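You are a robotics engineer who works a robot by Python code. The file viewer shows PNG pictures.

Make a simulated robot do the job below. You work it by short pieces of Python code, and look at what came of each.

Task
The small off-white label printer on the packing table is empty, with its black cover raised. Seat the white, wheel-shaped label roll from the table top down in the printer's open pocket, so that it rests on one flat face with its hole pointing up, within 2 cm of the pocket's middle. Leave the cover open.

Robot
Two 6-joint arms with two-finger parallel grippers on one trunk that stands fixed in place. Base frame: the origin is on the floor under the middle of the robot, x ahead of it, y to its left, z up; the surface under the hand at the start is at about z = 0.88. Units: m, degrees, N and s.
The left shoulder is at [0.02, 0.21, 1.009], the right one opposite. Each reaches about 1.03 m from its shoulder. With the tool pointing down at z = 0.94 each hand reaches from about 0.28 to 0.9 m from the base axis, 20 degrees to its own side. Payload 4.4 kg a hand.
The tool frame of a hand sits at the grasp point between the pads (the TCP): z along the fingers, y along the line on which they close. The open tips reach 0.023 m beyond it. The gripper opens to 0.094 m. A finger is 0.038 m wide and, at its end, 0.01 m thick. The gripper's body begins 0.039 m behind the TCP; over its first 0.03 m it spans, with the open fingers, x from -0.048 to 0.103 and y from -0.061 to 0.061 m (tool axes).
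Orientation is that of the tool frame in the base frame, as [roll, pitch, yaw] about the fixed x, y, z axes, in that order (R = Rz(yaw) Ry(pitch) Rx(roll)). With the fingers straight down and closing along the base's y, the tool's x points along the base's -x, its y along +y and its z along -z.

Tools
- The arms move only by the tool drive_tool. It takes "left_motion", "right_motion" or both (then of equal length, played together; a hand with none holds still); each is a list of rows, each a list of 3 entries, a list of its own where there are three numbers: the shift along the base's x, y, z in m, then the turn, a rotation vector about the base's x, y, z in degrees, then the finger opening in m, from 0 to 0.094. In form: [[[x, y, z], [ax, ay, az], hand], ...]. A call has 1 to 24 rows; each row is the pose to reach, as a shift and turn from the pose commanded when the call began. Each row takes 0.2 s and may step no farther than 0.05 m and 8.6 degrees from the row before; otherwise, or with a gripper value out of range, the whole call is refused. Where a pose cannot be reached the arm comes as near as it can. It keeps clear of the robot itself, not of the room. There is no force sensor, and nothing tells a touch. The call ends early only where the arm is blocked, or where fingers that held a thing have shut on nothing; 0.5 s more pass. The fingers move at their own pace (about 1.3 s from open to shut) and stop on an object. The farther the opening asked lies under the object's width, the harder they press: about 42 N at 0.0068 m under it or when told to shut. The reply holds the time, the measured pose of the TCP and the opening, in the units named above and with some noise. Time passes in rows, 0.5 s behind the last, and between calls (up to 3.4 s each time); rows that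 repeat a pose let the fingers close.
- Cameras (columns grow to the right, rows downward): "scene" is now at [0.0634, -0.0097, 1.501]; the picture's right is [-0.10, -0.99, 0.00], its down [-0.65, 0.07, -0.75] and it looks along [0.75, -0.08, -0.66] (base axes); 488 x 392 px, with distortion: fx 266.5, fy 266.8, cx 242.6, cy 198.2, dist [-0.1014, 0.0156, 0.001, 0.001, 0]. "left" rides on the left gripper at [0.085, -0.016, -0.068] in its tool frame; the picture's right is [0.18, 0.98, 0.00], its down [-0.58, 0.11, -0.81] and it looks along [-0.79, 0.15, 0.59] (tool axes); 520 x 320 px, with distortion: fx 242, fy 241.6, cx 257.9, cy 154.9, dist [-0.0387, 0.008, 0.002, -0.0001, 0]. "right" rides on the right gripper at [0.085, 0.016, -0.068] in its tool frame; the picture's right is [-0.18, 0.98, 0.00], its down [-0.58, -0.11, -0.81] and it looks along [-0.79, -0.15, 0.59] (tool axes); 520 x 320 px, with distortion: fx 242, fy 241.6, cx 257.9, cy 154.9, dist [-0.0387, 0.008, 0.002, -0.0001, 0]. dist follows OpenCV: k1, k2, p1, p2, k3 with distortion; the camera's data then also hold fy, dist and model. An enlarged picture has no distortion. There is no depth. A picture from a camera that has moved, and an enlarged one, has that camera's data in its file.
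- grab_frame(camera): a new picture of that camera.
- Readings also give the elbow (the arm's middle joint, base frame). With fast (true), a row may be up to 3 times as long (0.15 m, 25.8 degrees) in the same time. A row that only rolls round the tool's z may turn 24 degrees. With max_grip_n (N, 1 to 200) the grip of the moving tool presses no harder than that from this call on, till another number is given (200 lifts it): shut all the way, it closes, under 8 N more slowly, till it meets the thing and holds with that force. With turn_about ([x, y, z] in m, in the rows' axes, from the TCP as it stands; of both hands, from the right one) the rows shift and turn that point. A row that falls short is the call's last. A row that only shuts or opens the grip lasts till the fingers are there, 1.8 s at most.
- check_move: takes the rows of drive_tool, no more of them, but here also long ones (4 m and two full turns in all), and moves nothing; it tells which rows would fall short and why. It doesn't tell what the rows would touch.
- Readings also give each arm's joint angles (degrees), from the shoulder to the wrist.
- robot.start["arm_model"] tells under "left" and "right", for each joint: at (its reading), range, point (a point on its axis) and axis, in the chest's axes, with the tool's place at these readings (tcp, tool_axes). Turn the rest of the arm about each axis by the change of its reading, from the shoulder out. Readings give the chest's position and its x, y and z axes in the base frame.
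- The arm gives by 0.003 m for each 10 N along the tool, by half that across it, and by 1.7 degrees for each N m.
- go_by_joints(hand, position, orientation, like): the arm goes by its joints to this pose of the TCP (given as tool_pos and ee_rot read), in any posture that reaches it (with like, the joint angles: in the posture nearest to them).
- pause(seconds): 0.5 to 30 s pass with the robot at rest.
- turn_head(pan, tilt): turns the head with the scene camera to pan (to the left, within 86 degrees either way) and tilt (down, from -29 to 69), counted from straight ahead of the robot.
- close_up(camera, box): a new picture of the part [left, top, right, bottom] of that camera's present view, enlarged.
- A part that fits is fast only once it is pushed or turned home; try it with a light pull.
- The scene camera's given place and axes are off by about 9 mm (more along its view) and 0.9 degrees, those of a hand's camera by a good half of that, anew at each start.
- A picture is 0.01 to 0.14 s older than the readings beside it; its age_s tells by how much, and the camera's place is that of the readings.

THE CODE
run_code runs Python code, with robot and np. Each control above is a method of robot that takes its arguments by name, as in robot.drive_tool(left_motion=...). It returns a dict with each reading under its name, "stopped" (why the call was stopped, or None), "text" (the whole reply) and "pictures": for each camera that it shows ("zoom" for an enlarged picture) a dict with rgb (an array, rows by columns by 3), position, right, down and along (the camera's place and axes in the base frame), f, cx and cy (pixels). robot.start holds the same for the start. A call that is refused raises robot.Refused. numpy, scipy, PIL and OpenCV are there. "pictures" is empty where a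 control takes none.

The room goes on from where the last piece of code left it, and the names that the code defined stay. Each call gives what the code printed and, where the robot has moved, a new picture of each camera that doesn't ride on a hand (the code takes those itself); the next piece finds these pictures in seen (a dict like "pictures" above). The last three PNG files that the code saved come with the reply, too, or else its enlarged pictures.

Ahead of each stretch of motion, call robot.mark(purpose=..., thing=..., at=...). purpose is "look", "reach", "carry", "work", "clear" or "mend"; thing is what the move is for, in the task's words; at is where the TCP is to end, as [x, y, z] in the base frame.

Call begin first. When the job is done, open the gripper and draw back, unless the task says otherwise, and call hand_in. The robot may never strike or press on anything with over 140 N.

Request:
begin()

```text
The code runs in /workdir/runs/start0.
clock: 0.0
left_tool_pos: [0.565, 0.1106, 1.1692]
left_ee_rot: [180.0, 0.0, 169.9]
left_gripper_width: 0.0937
left_joint angles: [-27.4, 23.8, 0.0, 96.0, -18.8, 70.7, 25.1]
left_elbow: [0.2214, 0.2527, 1.4317]
right_tool_pos: [0.597, -0.3659, 1.1138]
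right_ee_rot: [-180.0, 0.0, 170.0]
right_gripper_width: 0.0939
right_joint angles: [-1.5, 22.1, 0.0, 93.4, -21.9, 66.6, 20.7]
right_elbow: [0.2326, -0.3471, 1.4016]
chest position: [0.0002, -0.0002, 1.0082]
chest axes: [[1.0, 0.0, 0.0], [0.0, 1.0, 0.0], [0.0, 0.0, 1.0]]
head pan, tilt: [-5.9, 41.1]
at 0 s; pictures: scene
```

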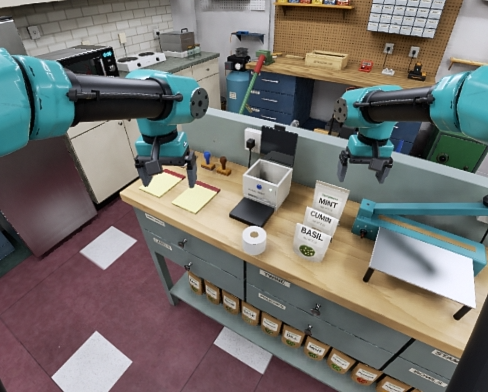

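```python
from PIL import Image
import cv2
print(robot.start.keys())
print(robot.start['arm_model'])
def save(p,name,scale=1):
    im=Image.fromarray(np.asarray(p['rgb']).astype(np.uint8))
    if scale!=1: im=im.resize((int(im.width*scale),int(im.height*scale)),Image.LANCZOS)
    im.save(name)
def meta(p): return {k:v for k,v in p.items() if k!='rgb'}
s0=robot.start['pictures']['scene']; print(meta(s0))
z1=robot.close_up(camera='scene',box=[205,115,325,265])['pictures']['zoom']; print(meta(z1), z1['rgb'].shape)
save(z1,'z1.png')
l0=robot.grab_frame(camera='left')['pictures']['left']; save(l0,'l0.png',2); print(meta(l0))
r0=robot.grab_frame(camera='right')['pictures']['right']; save(r0,'r0.png',2); print(meta(r0))
```

```text
dict_keys(['stopped', 'text', 'clock', 'left_tool_pos', 'left_ee_rot', 'left_gripper_width', 'left_joint angles', 'left_elbow', 'right_tool_pos', 'right_ee_rot', 'right_gripper_width', 'right_joint angles', 'right_elbow', 'chest position', 'chest axes', 'head pan, tilt', 'pictures', 'arm_model'])
{'left': {'at': [-27.36, 23.83, 0.0, 95.99, -18.79, 70.68, 25.14], 'range': [[-129.0, 129.0], [-84.0, 118.0], [0.0, 0.0], [2.0, 147.0], [-164.0, 164.0], [-115.0, 115.0], [-172.0, 172.0]], 'point': [[0.02, 0.1484, -0.1677], [0.02, 0.2096, 0.0], [0.0703, 0.2292, 0.1295], [0.2211, 0.2528, 0.4219], [0.3305, 0.1916, 0.4194], [0.5654, 0.112, 0.3361], [0.5654, 0.112, 0.2661]], 'axis': [[0.0, 0.3429, 0.9394], [0.4596, 0.8343, -0.3045], [0.0, 0.0, 0.0], [0.4596, 0.8343, -0.3045], [-0.7705, 0.5451, 0.3304], [0.5774, 0.8165, -0.0006], [0.0, 0.0008, 1.0]], 'slides': [False, False, False, False, False, False, False], 'tcp': [0.5654, 0.1119, 0.1591], 'tool_axes': [[-0.9844, 0.1758, -0.0001], [0.1758, 0.9844, -0.0007], [0.0, -0.0008, -1.0]]}, 'right': {'at': [-1.46, 22.1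, 0.0, 93.43, -21.93, 66.61, 20.74], 'range': [[-129.0, 129.0], [-84.0, 118.0], [0.0, 0.0], [2.0, 147.0], [-164.0, 164.0], [-115.0, 115.0], [-172.0, 172.0]], 'point': [[0.02, -0.1484, -0.1677], [0.02, -0.2096, 0.0], [0.0728, -0.2529, 0.1226], [0.2339, -0.3478, 0.3943], [0.3585, -0.34, 0.3822], [0.5987, -0.3667, 0.2822], [0.5987, -0.3667, 0.2122]], 'axis': [[0.0, 0.3429, -0.9394], [-0.0254, 0.9391, 0.3428], [0.0, 0.0, 0.0], [-0.0254, 0.9391, 0.3428], [0.9021, 0.1694, -0.397], [-0.1845, 0.9828, 0.0], [0.0, 0.0, -1.0]], 'slides': [False, False, False, False, False, False, False], 'tcp': [0.5987, -0.3667, 0.1052], 'tool_axes': [[-0.9845, 0.1756, 0.0], [0.1756, 0.9845, 0.0], [0.0, 0.0, -1.0]]}}
{'position': array([ 0.0634, -0.0097,  1.501 ]), 'right': array([-0.1035, -0.9946,  0.    ]), 'down': array([-0.6534,  0.068 , -0.7539]), 'along': array([ 0.7499, -0.078 , -0.657 ]), 'f': 266.5, 'cx': 242.6, 'cy': 198.2, 'fy': 266.8, 'dist': array([-0.1014,  0.0156,  0.001 ,  0.001 ,  0.    ]), 'model': 'radial', 'age_s': 0.029}
{'position': array([ 0.0634, -0.0097,  1.501 ]), 'right': array([-0.1035, -0.9946,  0.    ]), 'down': array([-0.6534,  0.068 , -0.7539]), 'along': array([ 0.7499, -0.078 , -0.657 ]), 'f': 684.4, 'cx': 185.0, 'cy': 217.7, 'age_s': 0.029} (392, 488, 3)
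{'position': array([0.4792, 0.1112, 1.236 ]), 'right': array([-9.3e-03,  1.0e+00,  7.0e-04]), 'down': array([0.5916, 0.0049, 0.8062]), 'along': array([ 0.8062,  0.008 , -0.5916]), 'f': 242.0, 'cx': 257.9, 'cy': 154.9, 'fy': 241.6, 'dist': array([-0.0387,  0.008 ,  0.002 , -0.0001,  0.    ]), 'model': 'radial', 'age_s': 0.044}
{'position': array([ 0.5174, -0.336 ,  1.1825]), 'right': array([3.536e-01, 9.354e-01, 6.000e-04]), 'down': array([ 0.5542, -0.21  ,  0.8054]), 'along': array([ 0.7536, -0.2844, -0.5927]), 'f': 242.0, 'cx': 257.9, 'cy': 154.9, 'fy': 241.6, 'dist': array([-0.0387,  0.008 ,  0.002 , -0.0001,  0.    ]), 'model': 'radial', 'age_s': 0.044}
at 0 s; pictures: z1.png, l0.png, r0.png
```

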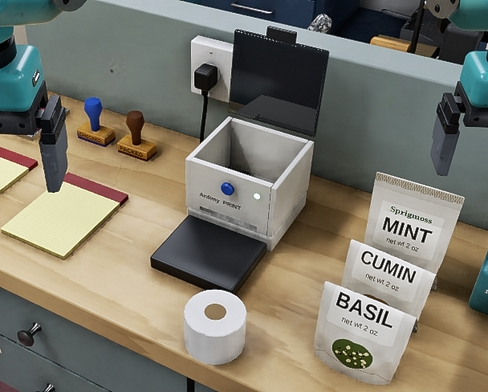

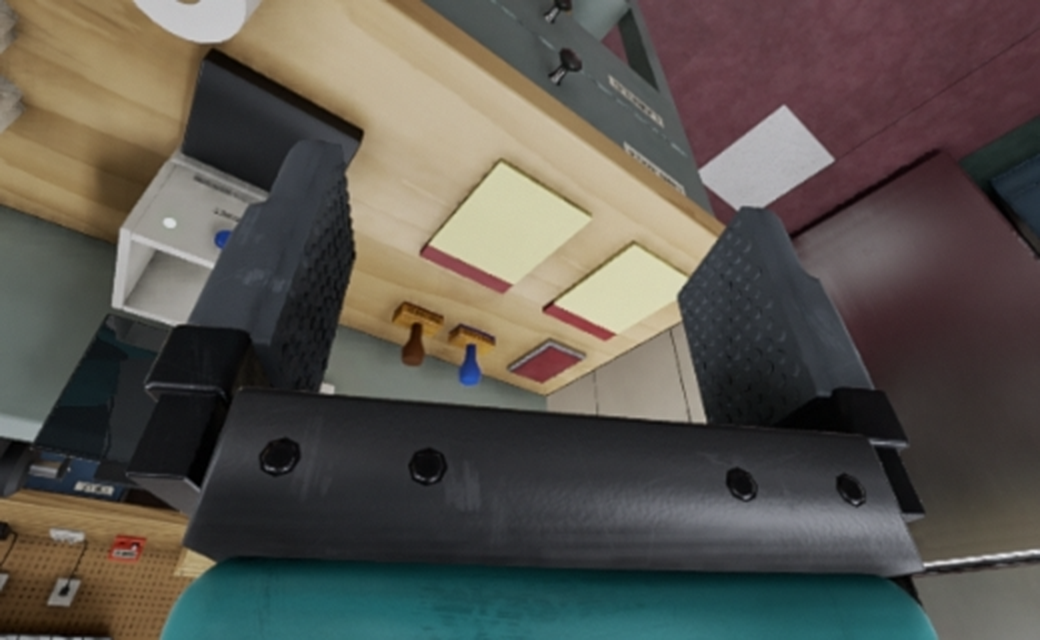

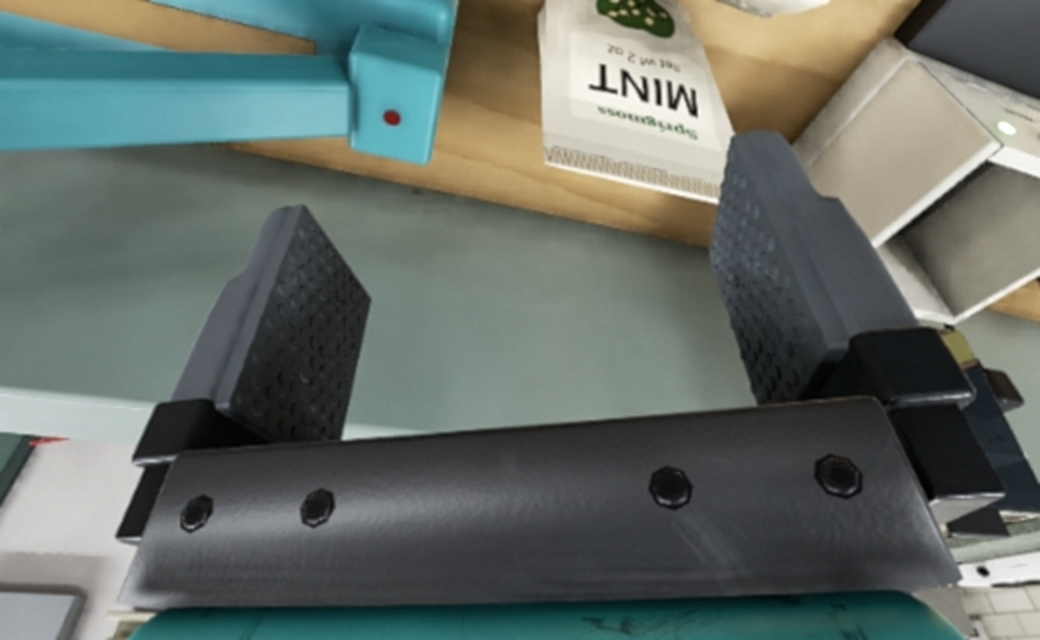

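```python
z2=robot.close_up(camera='scene',box=[225,140,305,220])['pictures']['zoom']; print(meta(z2)); save(z2,'z2.png',2)
z3=robot.close_up(camera='scene',box=[220,195,290,265])['pictures']['zoom']; print(meta(z3)); save(z3,'z3.png',2)
z4=robot.close_up(camera='left',box=[0,0,260,240])['pictures']['zoom']; print(meta(z4)); save(z4,'z4.png',2)
```

```text
{'position': array([ 0.0634, -0.0097,  1.501 ]), 'right': array([-0.1035, -0.9946,  0.    ]), 'down': array([-0.6534,  0.068 , -0.7539]), 'along': array([ 0.7499, -0.078 , -0.657 ]), 'f': 1294.4, 'cx': 133.9, 'cy': 285.2, 'age_s': 0.029}
{'position': array([ 0.0634, -0.0097,  1.501 ]), 'right': array([-0.1035, -0.9946,  0.    ]), 'down': array([-0.6534,  0.068 , -0.7539]), 'along': array([ 0.7499, -0.078 , -0.657 ]), 'f': 1479.6, 'cx': 174.4, 'cy': 17.9, 'age_s': 0.029}
{'position': array([0.4792, 0.1112, 1.236 ]), 'right': array([-9.3e-03,  1.0e+00,  7.0e-04]), 'down': array([0.5916, 0.0049, 0.8062]), 'along': array([ 0.8062,  0.008 , -0.5916]), 'f': 309.3, 'cx': 356.7, 'cy': 208.7, 'age_s': 0.044}
at 0 s; pictures: z2.png, z3.png, z4.png
```

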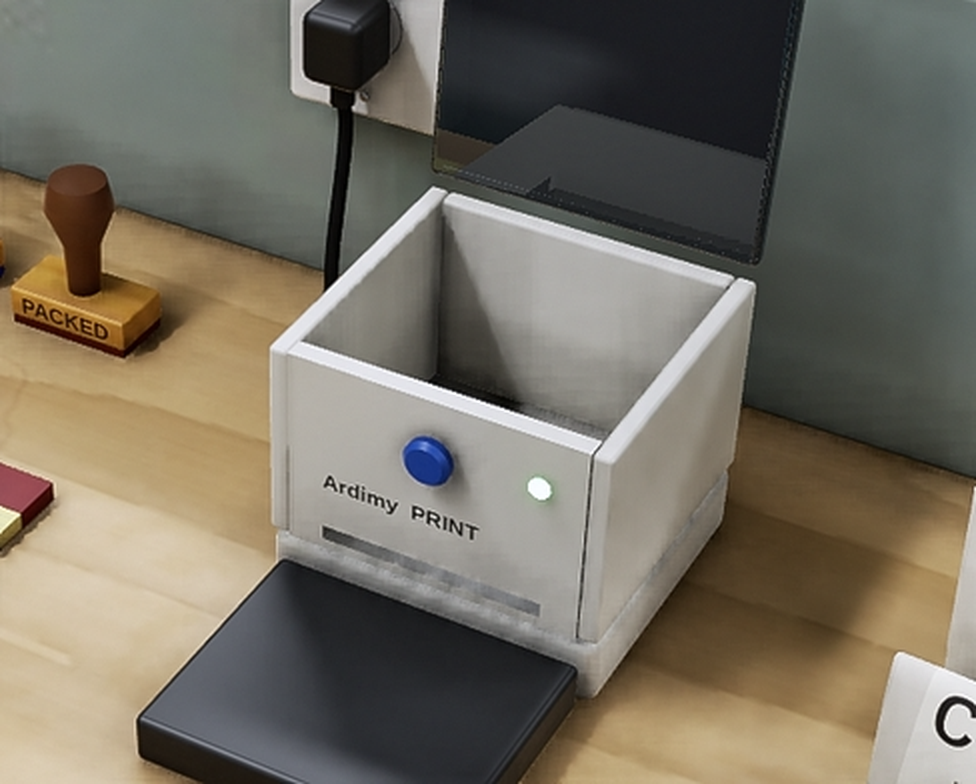

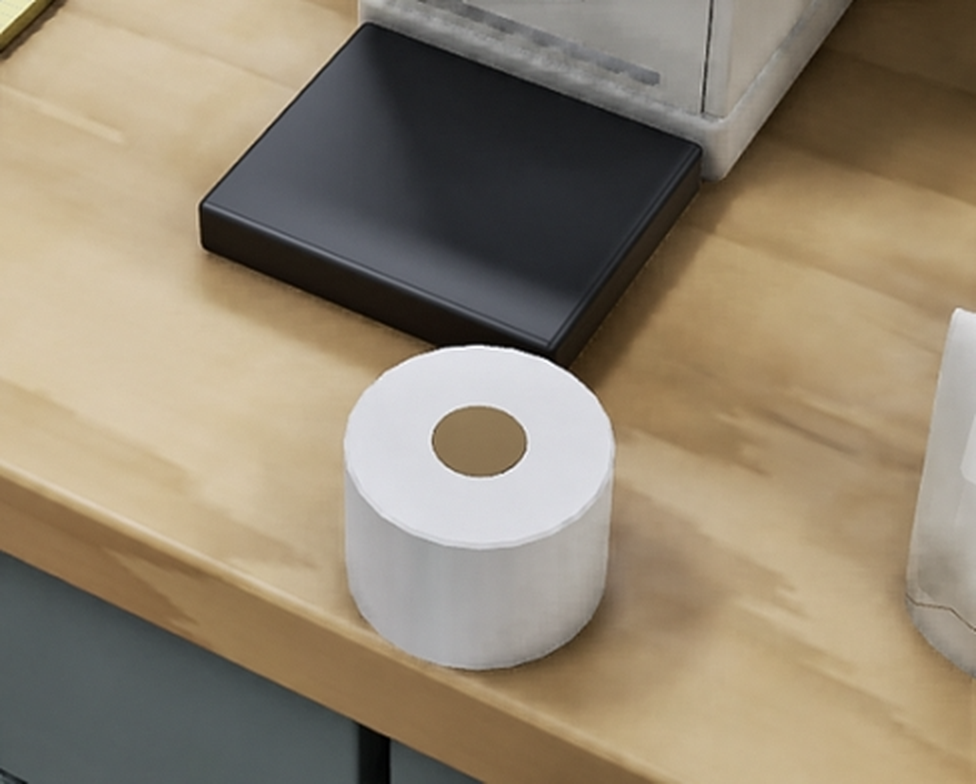

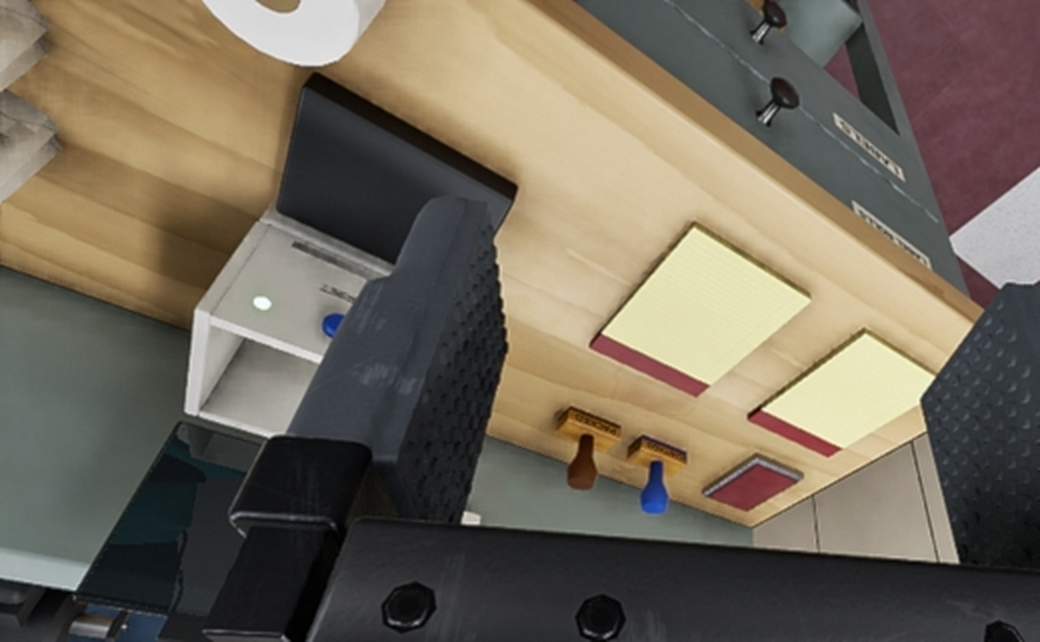

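```python
def ray(p,u,v,s=1):
    u=(u+0.5)/s-0.5; v=(v+0.5)/s-0.5
    f=p['f']; fy=p.get('fy',f)
    if 'dist' in p:
        K=np.array([[f,0,p['cx']],[0,fy,p['cy']],[0,0,1]])
        x,y=cv2.undistortPoints(np.array([[[u,v]]],float),K,np.array(p['dist']))[0,0]
    else: x=(u-p['cx'])/f; y=(v-p['cy'])/fy
    d=x*np.array(p['right'])+y*np.array(p['down'])+np.array(p['along'])
    return np.array(p['position']),d/np.linalg.norm(d)
def onz(r,z):
    o,d=r; return o+d*(z-o[2])/d[2]
def tri(*rs):
    A=np.zeros((3,3));b=np.zeros(3)
    for o,d in rs:
        M=np.eye(3)-np.outer(d,d);A+=M;b+=M@o
    X=np.linalg.solve(A,b)
    return X.round(4),[round(float(np.linalg.norm(np.cross(X-o,d))),4) for o,d in rs]
def proj(p,X,s=1):
    X=np.atleast_2d(X)-np.array(p['position'])
    c=np.stack([X@p['right'],X@p['down'],X@p['along']],1)
    f=p['f']; fy=p.get('fy',f)
    K=np.array([[f,0,p['cx']],[0,fy,p['cy']],[0,0,1]])
    uv=cv2.projectPoints(c,np.zeros(3),np.zeros(3),K,np.array(p.get('dist',np.zeros(5))))[0][:,0]
    return (uv+0.5)*s-0.5
np.set_printoptions(precision=4,suppress=True)
print('LED',tri(ray(z2,540,488,2),ray(z4,262,303,2),ray(r0,1006,128,2)))
print('LED s-l',tri(ray(z2,540,488,2),ray(z4,262,303,2)))
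print('LED r-l',tri(ray(r0,1006,128,2),ray(z4,262,303,2)))
print('FR top',tri(ray(z2,608,461,2),ray(z4,195,309,2),ray(r0,1000,146,2)))
print('BR top',tri(ray(z2,754,282,2),ray(z4,185,412,2),ray(r0,875,245,2)))
print('tray FR top',tri(ray(z3,553,349,2),ray(z4,306,82,2)))
print('tray FL top',tri(ray(z3,201,205,2),ray(z4,515,197,2)))
print('tray FL bot',tri(ray(z3,203,248,2),ray(z4,517,186,2)))
for z in [0.97,0.98,0.99]:
    C=[onz(ray(z2,u,v,2),z) for u,v in [(271,347),(607,461),(755,282),(435,187)]]
    print(z,np.array(C),[np.linalg.norm(C[i]-C[(i+1)%4]) for i in range(4)],np.mean(C,0))
print('base FR',onz(ray(z2,592,698,2),0.88))
for z in [0.92,0.93,0.94]:
    C=[onz(ray(z3,u,v,2),z) for u,v in [(344,445),(616,445),(480,345),(480,548),(479,441)]]
    print(z,np.array(C))
print(onz(ray(z3,478,669,2),0.88))
```

```text
LED (array([ 0.728 , -0.1581,  0.9634]), [0.0163, 0.0096, 0.0082])
LED s-l (array([ 0.7586, -0.1791,  0.9312]), [0.0072, 0.0072])
LED r-l (array([ 0.733 , -0.1505,  0.9672]), [0.0007, 0.0007])
FR top (array([ 0.714 , -0.1768,  0.9852]), [0.0164, 0.0085, 0.0096])
BR top (array([ 0.7747, -0.2264,  1.0003]), [0.023, 0.0201, 0.0133])
tray FR top (array([ 0.6634, -0.1344,  0.8469]), [0.0016, 0.0016])
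tray FL top (array([ 0.7552, -0.0339,  0.828 ]), [0.0014, 0.0014])
tray FL bot (array([ 0.7565, -0.0351,  0.8092]), [0.0034, 0.0034])
0.97 [[ 0.7869 -0.0859  0.97  ]
 [ 0.7126 -0.189   0.97  ]
 [ 0.808  -0.2624  0.97  ]
 [ 0.8816 -0.1579  0.97  ]] [np.float64(0.12706264375628373), np.float64(0.12040550536115673), np.float64(0.12780715594666647), np.float64(0.11900513233369665)] [ 0.7973 -0.1738  0.97  ]
0.98 [[ 0.7732 -0.0845  0.98  ]
 [ 0.7004 -0.1856  0.98  ]
 [ 0.794  -0.2576  0.98  ]
 [ 0.8662 -0.1551  0.98  ]] [np.float64(0.12466975027688101), np.float64(0.11813798171970376), np.float64(0.12540024152205886), np.float64(0.11676398106564216)] [ 0.7835 -0.1707  0.98  ]
0.99 [[ 0.7596 -0.083   0.99  ]
 [ 0.6881 -0.1822  0.99  ]
 [ 0.78   -0.2528  0.99  ]
 [ 0.8508 -0.1523  0.99  ]] [np.float64(0.12227685679747831), np.float64(0.11587045807825067), np.float64(0.12299332709745124), np.float64(0.11452282979758756)] [ 0.7696 -0.1676  0.99  ]
base FR [ 0.6941 -0.1878  0.88  ]
0.92 [[ 0.5671 -0.0607  0.92  ]
 [ 0.5598 -0.1305  0.92  ]
 [ 0.5982 -0.1004  0.92  ]
 [ 0.53   -0.091   0.92  ]
 [ 0.5648 -0.0955  0.92  ]]
0.93 [[ 0.5584 -0.0598  0.93  ]
 [ 0.5513 -0.1284  0.93  ]
 [ 0.589  -0.0988  0.93  ]
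 [ 0.522  -0.0896  0.93  ]
 [ 0.5562 -0.0941  0.93  ]]
0.94 [[ 0.5498 -0.059   0.94  ]
 [ 0.5427 -0.1263  0.94  ]
 [ 0.5798 -0.0973  0.94  ]
 [ 0.5139 -0.0882  0.94  ]
 [ 0.5476 -0.0926  0.94  ]]
[ 0.5231 -0.0907  0.88  ]
at 0 s; pictures: none, as the robot has not moved
```

```python
from scipy.spatial.transform import Rotation as Ro
from PIL import ImageDraw
def Rof(e): return Ro.from_euler('xyz',e,degrees=True).as_matrix()
def overlay(p,pts,name,s=2,lines=[]):
    im=Image.fromarray(np.asarray(p['rgb']).astype(np.uint8)); im=im.resize((im.width*s,im.height*s),Image.LANCZOS)
    d=ImageDraw.Draw(im)
    if len(pts):
        for u,v in proj(p,np.array(pts),s): d.ellipse([u-2,v-2,u+2,v+2],fill=(255,0,0))
    for L in lines:
        uv=proj(p,np.array(L),s); d.line([tuple(x) for x in uv],fill=(0,255,0),width=1)
    im.save(name)
st=robot.start
zl=robot.close_up(camera='scene',box=[115,110,215,195])['pictures']['zoom']
zr=robot.close_up(camera='scene',box=[315,110,415,195])['pictures']['zoom']
def tips(pos,e,w):
    R=Rof(e); return [np.array(pos)+R@np.array([x,sy*(w/2+t),z]) for sy in(-1,1) for t in(0,0.01) for x,z in[(0,0.023)]]
overlay(zl,tips(st['left_tool_pos'],st['left_ee_rot'],0.094),'zl.png')
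overlay(zr,tips(st['right_tool_pos'],st['right_ee_rot'],0.094),'zr.png')
z5=robot.close_up(camera='scene',box=[225,110,315,190])['pictures']['zoom']; save(z5,'z5.png',2)
```

```text
at 0 s; pictures: zl.png, zr.png, z5.png
```

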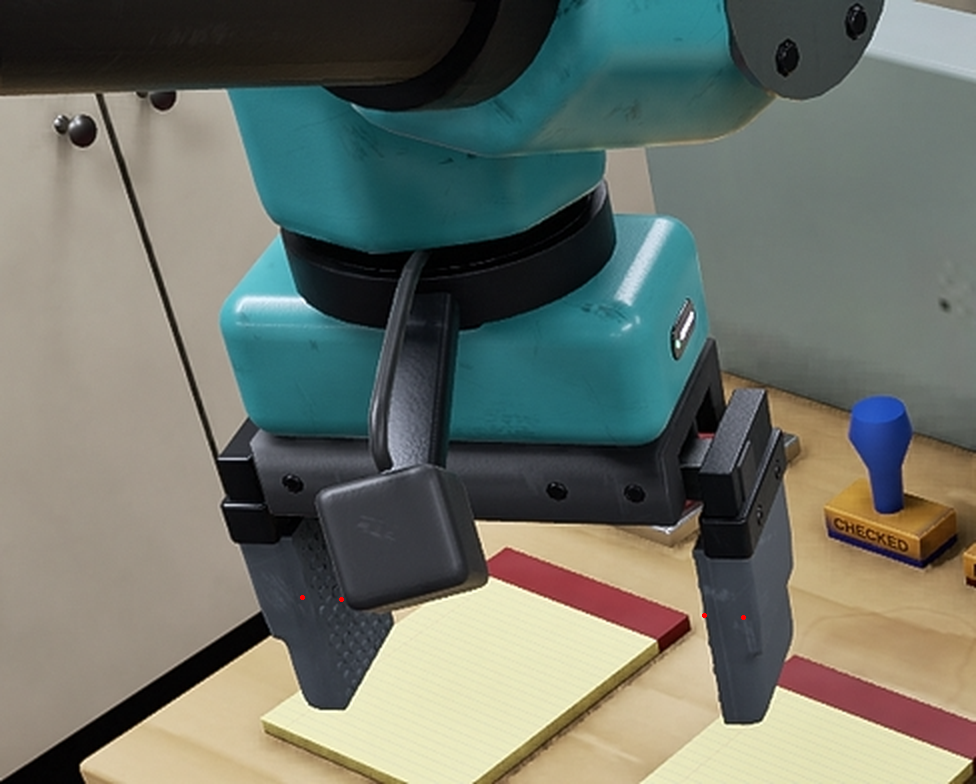

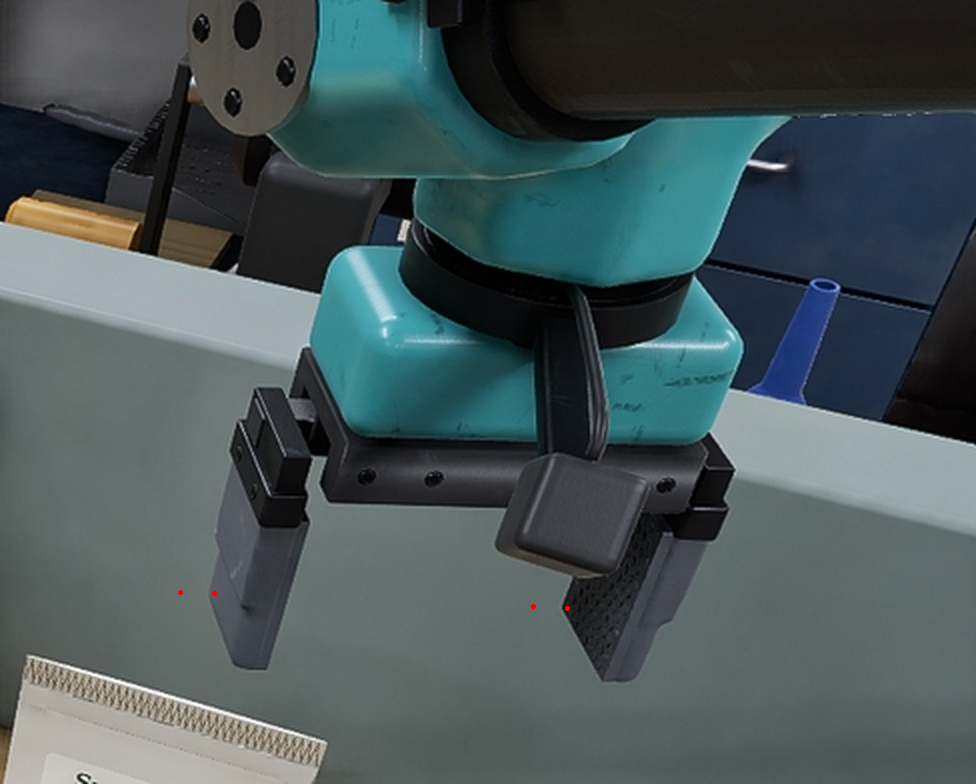

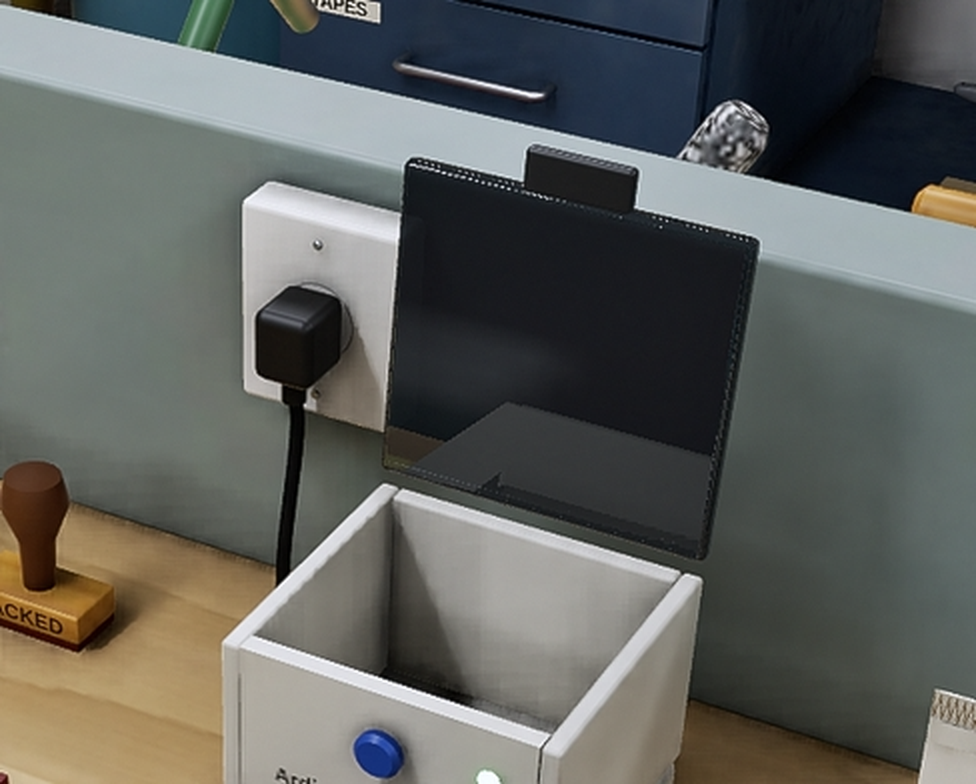

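```python
def fing_lines(pos,e,w):
    R=Rof(e); L=[]
    for sy in(-1,1):
        L.append([np.array(pos)+R@np.array([x,sy*(w/2),z]) for x,z in[(0.019,-0.02),(0.019,0.023),(-0.019,0.023),(-0.019,-0.02)]])
        L.append([np.array(pos)+R@np.array([0.019,sy*(w/2+t),z]) for t,z in[(0,0.023),(0.01,0.023),(0.01,0.0)]])
    return L
overlay(l0,[],'l0o.png',3,fing_lines(st['left_tool_pos'],st['left_ee_rot'],0.094))
overlay(r0,[],'r0o.png',3,fing_lines(st['right_tool_pos'],st['right_ee_rot'],0.094))
z6=robot.close_up(camera='right',box=[260,0,520,180])['pictures']['zoom']; save(z6,'z6.png',2)
```

```text
at 0 s; pictures: l0o.png, r0o.png, z6.png
```

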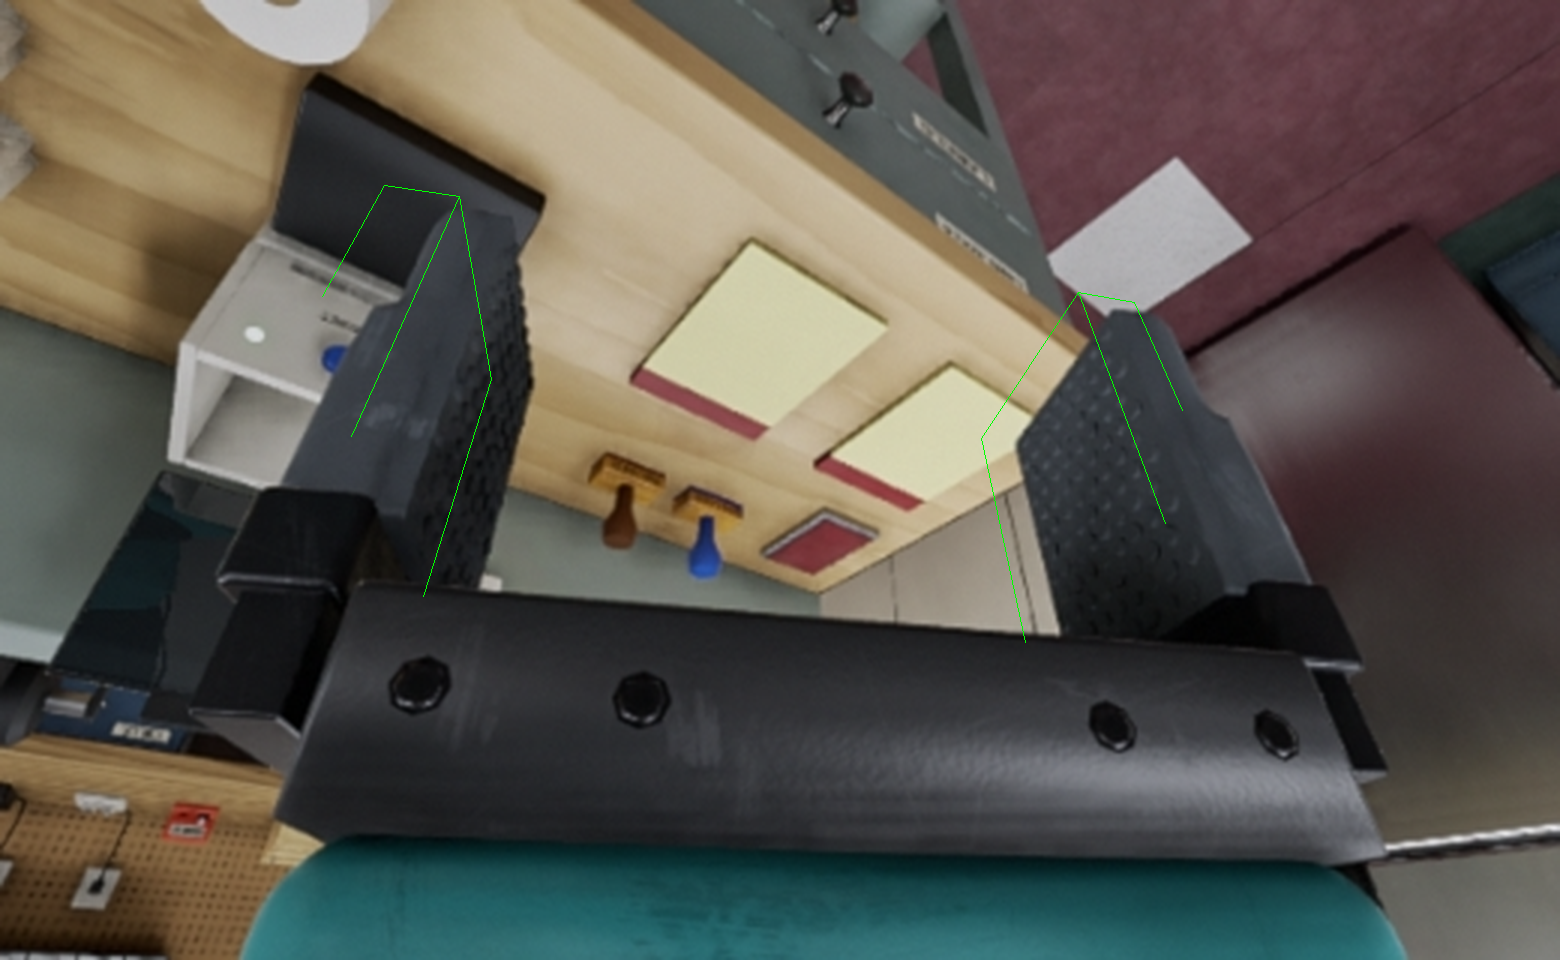

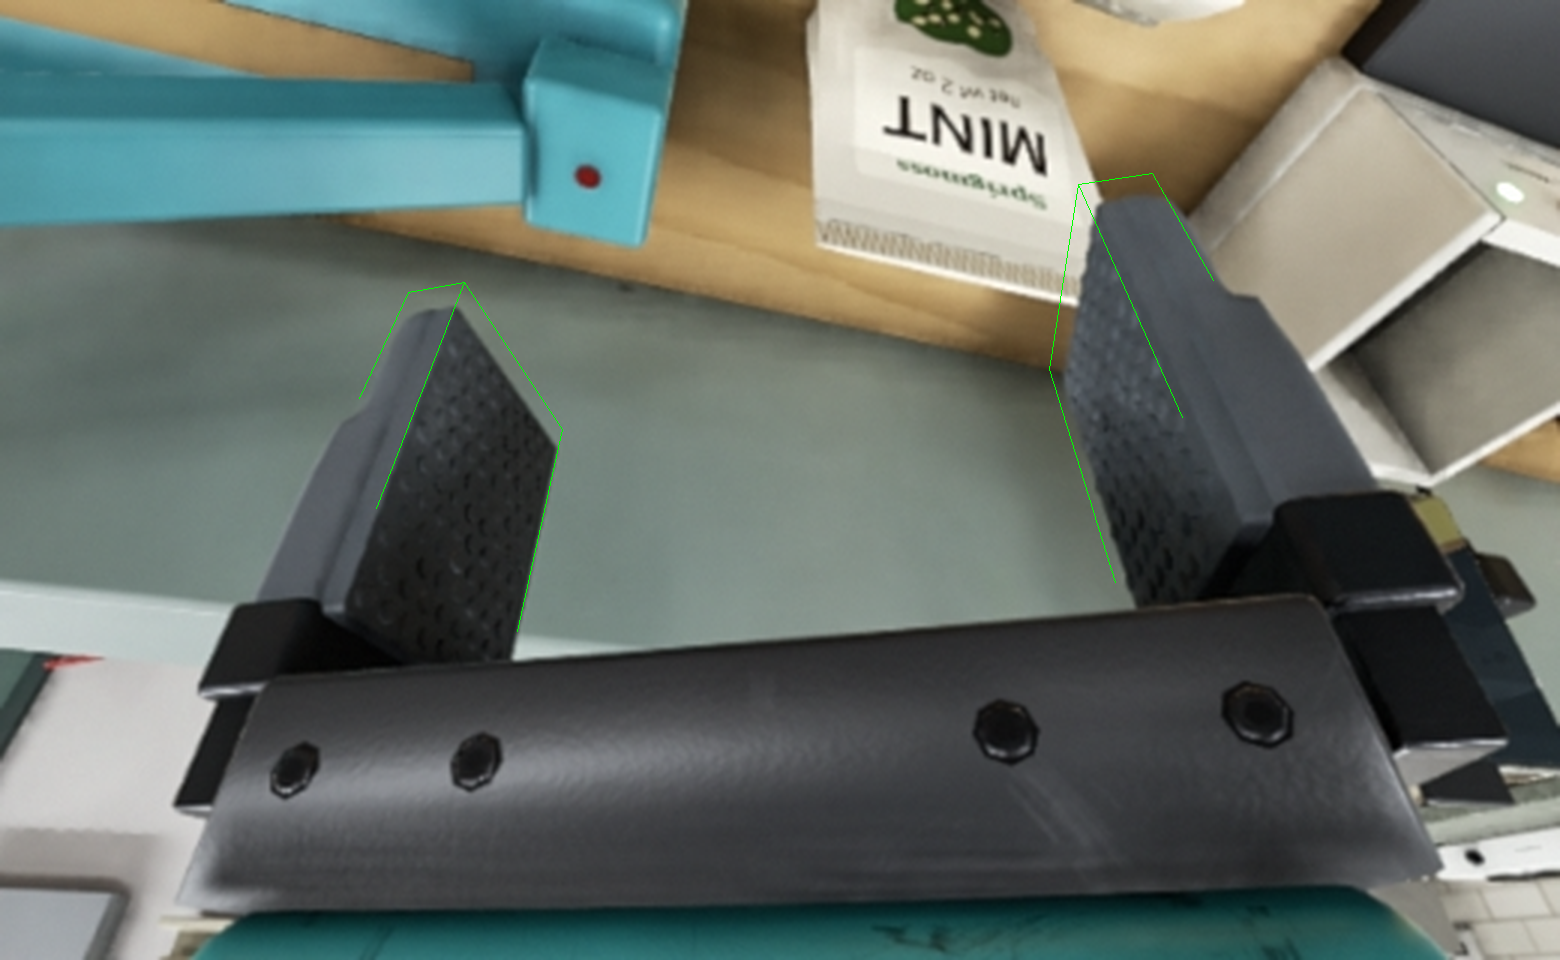

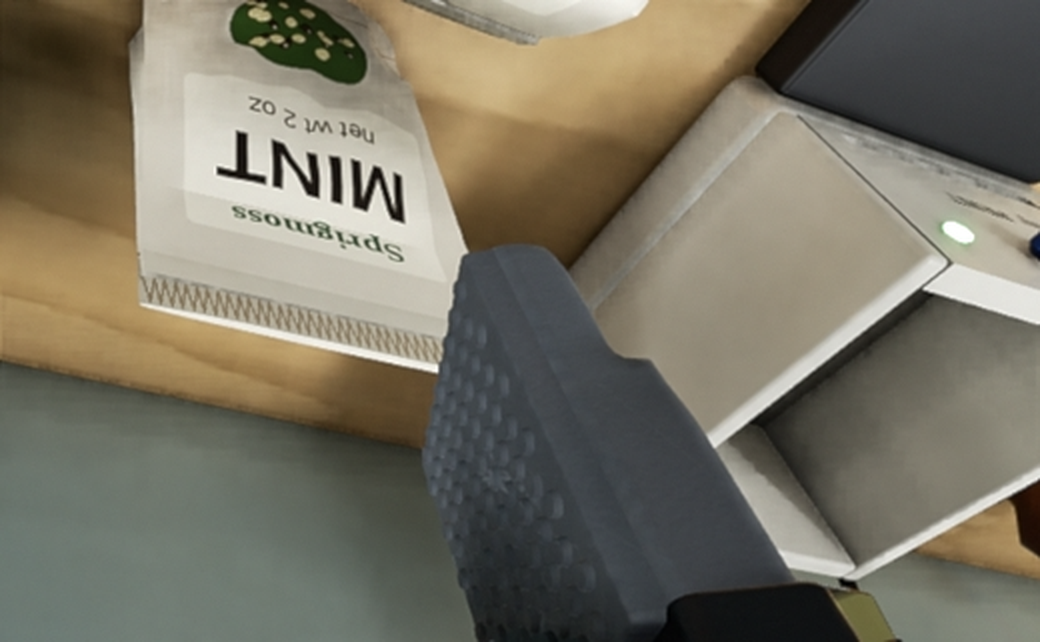

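```python
from scipy.optimize import least_squares
def corr(p,c):
    A=np.stack([p['right'],p['down'],p['along']],1)
    U,_,Vt=np.linalg.svd(A); A=U@Vt
    q=dict(p); q['position']=np.array(p['position'])+A@c[:3]
    B=A@Ro.from_rotvec(c[3:6]).as_matrix()
    q['right'],q['down'],q['along']=B[:,0],B[:,1],B[:,2]; return q
LP=(np.array(st['left_tool_pos']),Rof(st['left_ee_rot'])); RP=(np.array(st['right_tool_pos']),Rof(st['right_ee_rot']))
# tool point observations: cam, pic, scale, pose, name, u, v
TO=[('s',zl,2,LP,'n+',348,708),('s',zl,2,LP,'f+',393,622),('s',zl,2,LP,'n-',722,722),
('s',zr,2,RP,'n+',268,668),('s',zr,2,RP,'n-',605,680),('s',zr,2,RP,'f-',563,607),
('s',zl,2,LP,'o+',292,483),('s',zl,2,LP,'i-',556,491),('s',zl,2,LP,'o-',633,493),
('s',zr,2,RP,'o+',366,476),('s',zr,2,RP,'i+',433,478),('s',zr,2,RP,'o-',667,486),
('l',l0,3,LP,'o-',420,684),('l',l0,3,LP,'i-',641,699),('l',l0,3,LP,'i+',1112,726),('l',l0,3,LP,'o+',1277,734),
('l',l0,3,LP,'n-',511,216),('l',l0,3,LP,'f-',533,385),('l',l0,3,LP,'n+',1112,311),('l',l0,3,LP,'f+',1017,444),
('r',r0,3,RP,'o-',294,769),('r',r0,3,RP,'i-',476,761),('r',r0,3,RP,'i+',1006,731),('r',r0,3,RP,'o+',1257,714),
('r',r0,3,RP,'n-',453,306),('r',r0,3,RP,'f-',557,447),('r',r0,3,RP,'n+',1099,203),('r',r0,3,RP,'f+',1064,383)]
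def toolpt(n,g):
    s=1 if n[1]=='+' else -1
    return {'n':[g[0],s*0.047,g[1]],'f':[-g[0],s*0.047,g[1]],'o':[g[2],s*g[4],g[3]],'i':[g[2],s*g[5],g[3]]}[n[0]]
WO={'led':[('s',z2,2,540,488),('l',z4,2,262,303),('r',z6,2,958,232)],
'seamtop':[('s',z2,2,593,455),('l',z4,2,209,312),('r',z6,2,951,263)],
'seambot':[('s',z2,2,578,637),('r',z6,2,797,116)],
'inFR':[('s',z2,2,603,441),('r',z6,2,924,289),('l',z4,2,210,324)],
'inBL':[('s',z2,2,443,204),('r',z6,2,855,567)],
'inBR':[('s',z2,2,727,289),('l',z4,2,200,407)],
'floorBL':[('s',z2,2,437,373),('r',z6,2,763,427)],
'trayFR':[('s',z3,2,553,349),('l',z4,2,306,82)],
'trayFLb':[('s',z3,2,203,248),('l',z4,2,517,186)],
'trayBR':[('s',z3,2,702,146),('l',z4,2,276,209),('r',z6,2,778,91)],
}
def solve(TO,WO,extra=None,x_extra=[]):
    names=list(WO)
    X0=[tri(*[ray(p,u,v,s) for c,p,s,u,v in WO[n]])[0] for n in names]
    g0=np.array([0.0185,0.022,0.03,-0.048,0.04,0.022])
    x0=np.concatenate([np.zeros(18),g0,np.ravel(X0),x_extra])
    nw=len(names)
    def unpack(x):
        return {'s':x[0:6],'l':x[6:12],'r':x[12:18]},x[18:24],dict(zip(names,x[24:24+3*nw].reshape(-1,3))),x[24+3*nw:]
    def res(x):
        C,g,P,e=unpack(x); r=[]
        for k,(a,b) in {'s':(0.009,0.9),'l':(0.005,0.5),'r':(0.005,0.5)}.items():
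            r+=list(C[k][:3]/a)+list(C[k][3:]/np.radians(b))
        r+=list((g-g0)/[0.001,0.001,0.02,0.02,0.02,0.02])
        for c,p,s,(t,R),n,u,v in TO:
            X=t+R@toolpt(n,g); q=corr(p,C[c]); dist=np.linalg.norm(X-q['position'])
            sig=(0.001 if c=='s' else 0.0006)*p['f']*s/dist
            r+=list((proj(q,X,s)[0]-[u,v])/sig)
        for n in names:
            for c,p,s,u,v in WO[n]:
                q=corr(p,C[c]); dist=np.linalg.norm(P[n]-q['position'])
                r+=list((proj(q,P[n],s)[0]-[u,v])/(0.0012*p['f']*s/(0.85 if c=='s' else 0.33)))
        if extra: r+=list(extra(C,P,e))
        return np.array(r)
    o=least_squares(res,x0,loss='soft_l1',x_scale=0.01)
    return unpack(o.x)+(o,)
C,g,P,e,o=solve(TO,WO)
for k in C: print(k,C[k][:3],np.degrees(C[k][3:]))
print(g); 
for k in P: print(k,P[k])
print(np.abs(o.fun).max(),o.cost)
z2c=corr(z2,C['s']);z3c=corr(z3,C['s'])
zt=P['inFR'][2]
Cn=[onz(ray(z2c,u,v,2),zt) for u,v in [(300,342),(603,441),(727,289),(443,204)]]
print(np.array(Cn),[np.linalg.norm(Cn[i]-Cn[(i+1)%4]) for i in range(4)],np.mean(Cn,0))
for z in [0.92,0.93,0.94]:
    print(z,np.array([onz(ray(z3c,u,v,2),z) for u,v in [(344,445),(616,445),(480,345),(480,548),(479,441)]]))
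print(onz(ray(z3c,478,669,2),0.88))
```

```text
s [-0.0031 -0.0096  0.0057] [ 0.5265 -0.606   0.6462]
l [-0.0068 -0.0005 -0.0023] [ 0.103  -0.117  -0.0314]
r [-0.0003 -0.003   0.0046] [-0.0061 -0.1299  0.2621]
[ 0.0181  0.0219  0.0246 -0.0478  0.0392  0.0215]
led [ 0.7291 -0.1571  0.969 ]
seamtop [ 0.7194 -0.1719  0.9885]
seambot [ 0.7196 -0.1719  0.9096]
inFR [ 0.7262 -0.1758  0.9892]
inBL [ 0.877  -0.1475  0.9871]
inBR [ 0.8099 -0.2378  0.9858]
floorBL [ 0.876  -0.1471  0.9103]
trayFR [ 0.6397 -0.1138  0.8965]
trayFLb [ 0.7092 -0.02    0.8812]
trayBR [ 0.7173 -0.1722  0.8972]
1.3516592064154338 8.079286301634975
[[ 0.7928 -0.0849  0.9892]
 [ 0.7258 -0.1763  0.9892]
 [ 0.8058 -0.2365  0.9892]
 [ 0.8725 -0.1466  0.9892]] [np.float64(0.11325513723194862), np.float64(0.10010750582193458), np.float64(0.11188131886866699), np.float64(0.10079340502634265)] [ 0.7992 -0.1611  0.9892]
0.92 [[ 0.5915 -0.0507  0.92  ]
 [ 0.5832 -0.1213  0.92  ]
 [ 0.6229 -0.091   0.92  ]
 [ 0.5532 -0.0814  0.92  ]
 [ 0.5888 -0.086   0.92  ]]
0.93 [[ 0.5827 -0.05    0.93  ]
 [ 0.5745 -0.1194  0.93  ]
 [ 0.6135 -0.0895  0.93  ]
 [ 0.545  -0.0801  0.93  ]
 [ 0.58   -0.0847  0.93  ]]
0.94 [[ 0.5738 -0.0493  0.94  ]
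 [ 0.5658 -0.1174  0.94  ]
 [ 0.6041 -0.0881  0.94  ]
 [ 0.5368 -0.0789  0.94  ]
 [ 0.5712 -0.0833  0.94  ]]
[ 0.5462 -0.0804  0.88  ]
at 0 s; pictures: none, as the robot has not moved
```

```python
z1c=corr(z1,C['s']); z5c=corr(z5,C['s']); z4c=corr(z4,C['l']); z6c=corr(z6,C['r'])
print('mint top R',tri(ray(z1c,465,197),ray(z6c,141,303,2)))
print('cover top R',tri(ray(z5c,759,240,2),ray(z4c,76,597,2)))
print('cover bot R',tri(ray(z5c,706,558,2),ray(z4c,179,421,2)))
for z in (1.0,1.02): print('basil top',onz(ray(z1c,325,283),z),onz(ray(z1c,417,318),z),'cumin',onz(ray(z1c,351,241),z))
print('basil foot',onz(ray(z1c,314,355),0.88))
cur=np.array(st['right_tool_pos'])
way=[[0.581,-0.085,1.10],[0.581,-0.085,0.926],[0.62,-0.1,1.06],[0.799,-0.161,1.06],[0.799,-0.161,0.955]]
print(robot.check_move(right_motion=[[list(np.array(w)-cur),[0,0,-26.9],0.094] for w in way])['text'])
```

```text
mint top R (array([ 0.6254, -0.366 ,  1.0293]), [0.0001, 0.0001])
cover top R (array([ 0.8256, -0.2576,  1.1101]), [0.0001, 0.0001])
cover bot R (array([ 0.8127, -0.2492,  0.9946]), [0.0002, 0.0002])
basil top [ 0.5431 -0.1914  1.    ] [ 0.4873 -0.2669  1.    ] cumin [ 0.6014 -0.2355  1.    ]
basil top [ 0.5245 -0.1841  1.02  ] [ 0.4709 -0.2567  1.02  ] cumin [ 0.5805 -0.2264  1.02  ]
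basil foot [ 0.5458 -0.1938  0.88  ]
every row is in reach
at 0 s; pictures: scene
```

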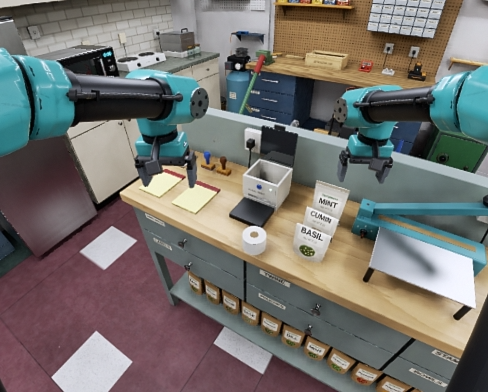

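```python
s0c=corr(s0,C['s'])
AM=st['arm_model']; chest=np.array(st['chest position'])
for h,uv in (('left',(200,103)),('right',(340,110))):
    w=np.array(AM[h]['point'][5])+chest; a=np.array(AM[h]['axis'][5])
    X,err=tri(ray(s0c,*uv),(w,a)); print(h,X,err,(X-w)@a)
def fk(h,q):
    m=AM[h]; pts=[np.array(p)+chest for p in m['point']]+[np.array(m['tcp'])+chest]; ax=[np.array(a) for a in m['axis']]; T=np.array(m['tool_axes']).T
    for i in range(7):
        if np.linalg.norm(ax[i])<0.1: continue
        R=Ro.from_rotvec(ax[i]/np.linalg.norm(ax[i])*np.radians(q[i]-m['at'][i])).as_matrix()
        for j in range(i+1,8): pts[j]=pts[i]+R@(pts[j]-pts[i])
        for j in range(i+1,7): ax[j]=R@ax[j]
        T=R@T
    return pts,ax,T
def ik(h,pos,e):
    f=lambda q:(lambda r:np.concatenate([r[0][7]-pos,0.2*Ro.from_matrix(r[2]@Rof(e).T).as_rotvec(),[q[2]]]))(fk(h,q))
    return least_squares(f,AM[h]['at']).x
for w in [[0.583,-0.13,1.09],[0.581,-0.085,1.10],[0.581,-0.085,1.03],[0.581,-0.085,0.926],[0.799,-0.161,1.06],[0.799,-0.161,0.955]]:
    q=ik('right',np.array(w),[180,0,143.1]); pts,ax,T=fk('right',q); print(w,q.round(1),pts[5]+0.07*ax[5],ax[5])
```

```text
left [0.5016 0.0202 1.3456] [0.0014, 0.0014] -0.11174577999999998
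right [ 0.5787 -0.2592  1.2904] [0.0, 0.0] 0.10957446000000001
[0.583, -0.13, 1.09] [-22.7  27.5  -0.  101.3 -21.2  60.9  71.5] [ 0.5432 -0.0724  1.267 ] [-0.5685  0.8226  0.    ]
[0.581, -0.085, 1.1] [-26.8  29.2   0.   99.1 -20.2  62.5  74.8] [ 0.538  -0.0298  1.277 ] [-0.6146  0.7888 -0.    ]
[0.581, -0.085, 1.03] [-24.6  32.7  -0.  105.  -22.9  53.3  77.1] [ 0.5358 -0.0315  1.207 ] [-0.645   0.7641  0.    ]
[0.581, -0.085, 0.926] [-21.   39.8  -0.  111.1 -29.6  40.4  82.5] [ 0.531 -0.036  1.103] [-0.7145  0.6996 -0.    ]
[0.799, -0.161, 1.06] [-13.9  56.1  -0.   48.2 -19.7  81.3  54.8] [ 0.7775 -0.0944  1.237 ] [-0.307   0.9517  0.    ]
[0.799, -0.161, 0.955] [-11.3  58.7  -0.   58.3 -21.2  68.5  57. ] [ 0.775  -0.0953  1.132 ] [-0.3431  0.9393  0.    ]
at 0 s; pictures: none, as the robot has not moved
```

```python
from scipy.interpolate import PchipInterpolator
def path(pts,n):
    pts=np.array(pts,float); d=np.r_[0,np.cumsum(np.linalg.norm(np.diff(pts,axis=0),axis=1))]
    f=PchipInterpolator(d/d[-1],pts); t=np.arange(1,n+1)/n; s=t*t*(3-2*t)
    return f(s),s
cmd=np.array(AM['right']['tcp'])+np.array([0,0,1.009]); cmd=(cmd+cur)/2
goal=np.array([0.581,-0.085,0.98])
Pp,s=path([cmd,[0.589,-0.23,1.088],[0.584,-0.14,1.055],[0.5815,-0.097,1.02],goal],14)
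rows=[[list(p-cmd),[0,0,-26.9*k],0.094] for p,k in zip(Pp,s)]
print(robot.check_move(right_motion=rows)['text'])
robot.mark(purpose='reach',thing='label roll',at=[0.581,-0.085,0.926])
a1=robot.drive_tool(right_motion=rows); print(a1['text'])
r1=robot.grab_frame(camera='right')['pictures']['right']
def circ(c,r,n=48): return [np.array(c)+r*np.array([np.cos(t),np.sin(t),0]) for t in np.linspace(0,2*np.pi,n+1)]
overlay(corr(r1,C['r']),[[0.581,-0.085,0.929]],'r1.png',3,[circ([0.581,-0.085,0.929],0.035)])
z7=robot.close_up(camera='scene',box=[210,185,300,265])['pictures']['zoom']
overlay(corr(z7,C['s']),[],'z7.png',2,fing_lines(a1['right_tool_pos'],a1['right_ee_rot'],0.094))
```

```text
every row is in reach
clock: 3.2
left_tool_pos: [0.5649, 0.1106, 1.1692]
left_ee_rot: [180.0, 0.0, 169.9]
left_gripper_width: 0.0937
left_joint angles: [-27.4, 23.8, 0.0, 96.0, -18.8, 70.7, 25.1]
left_elbow: [0.2214, 0.2527, 1.4317]
right_tool_pos: [0.5812, -0.0869, 0.9803]
right_ee_rot: [-180.0, -0.1, 143.2]
right_gripper_width: 0.0939
right_joint angles: [-22.8, 35.8, 0.0, 108.3, -25.7, 47.0, 79.1]
right_elbow: [0.3013, -0.2217, 1.3857]
right joints allow a turn about the tool's z of: [90.0, -250.0]
chest position: [0.0002, -0.0002, 1.0082]
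chest axes: [[1.0, 0.0, 0.0], [0.0, 1.0, 0.0], [0.0, 0.0, 1.0]]
head pan, tilt: [-5.9, 41.1]
at 3 s; pictures: scene, r1.png, z7.png
```

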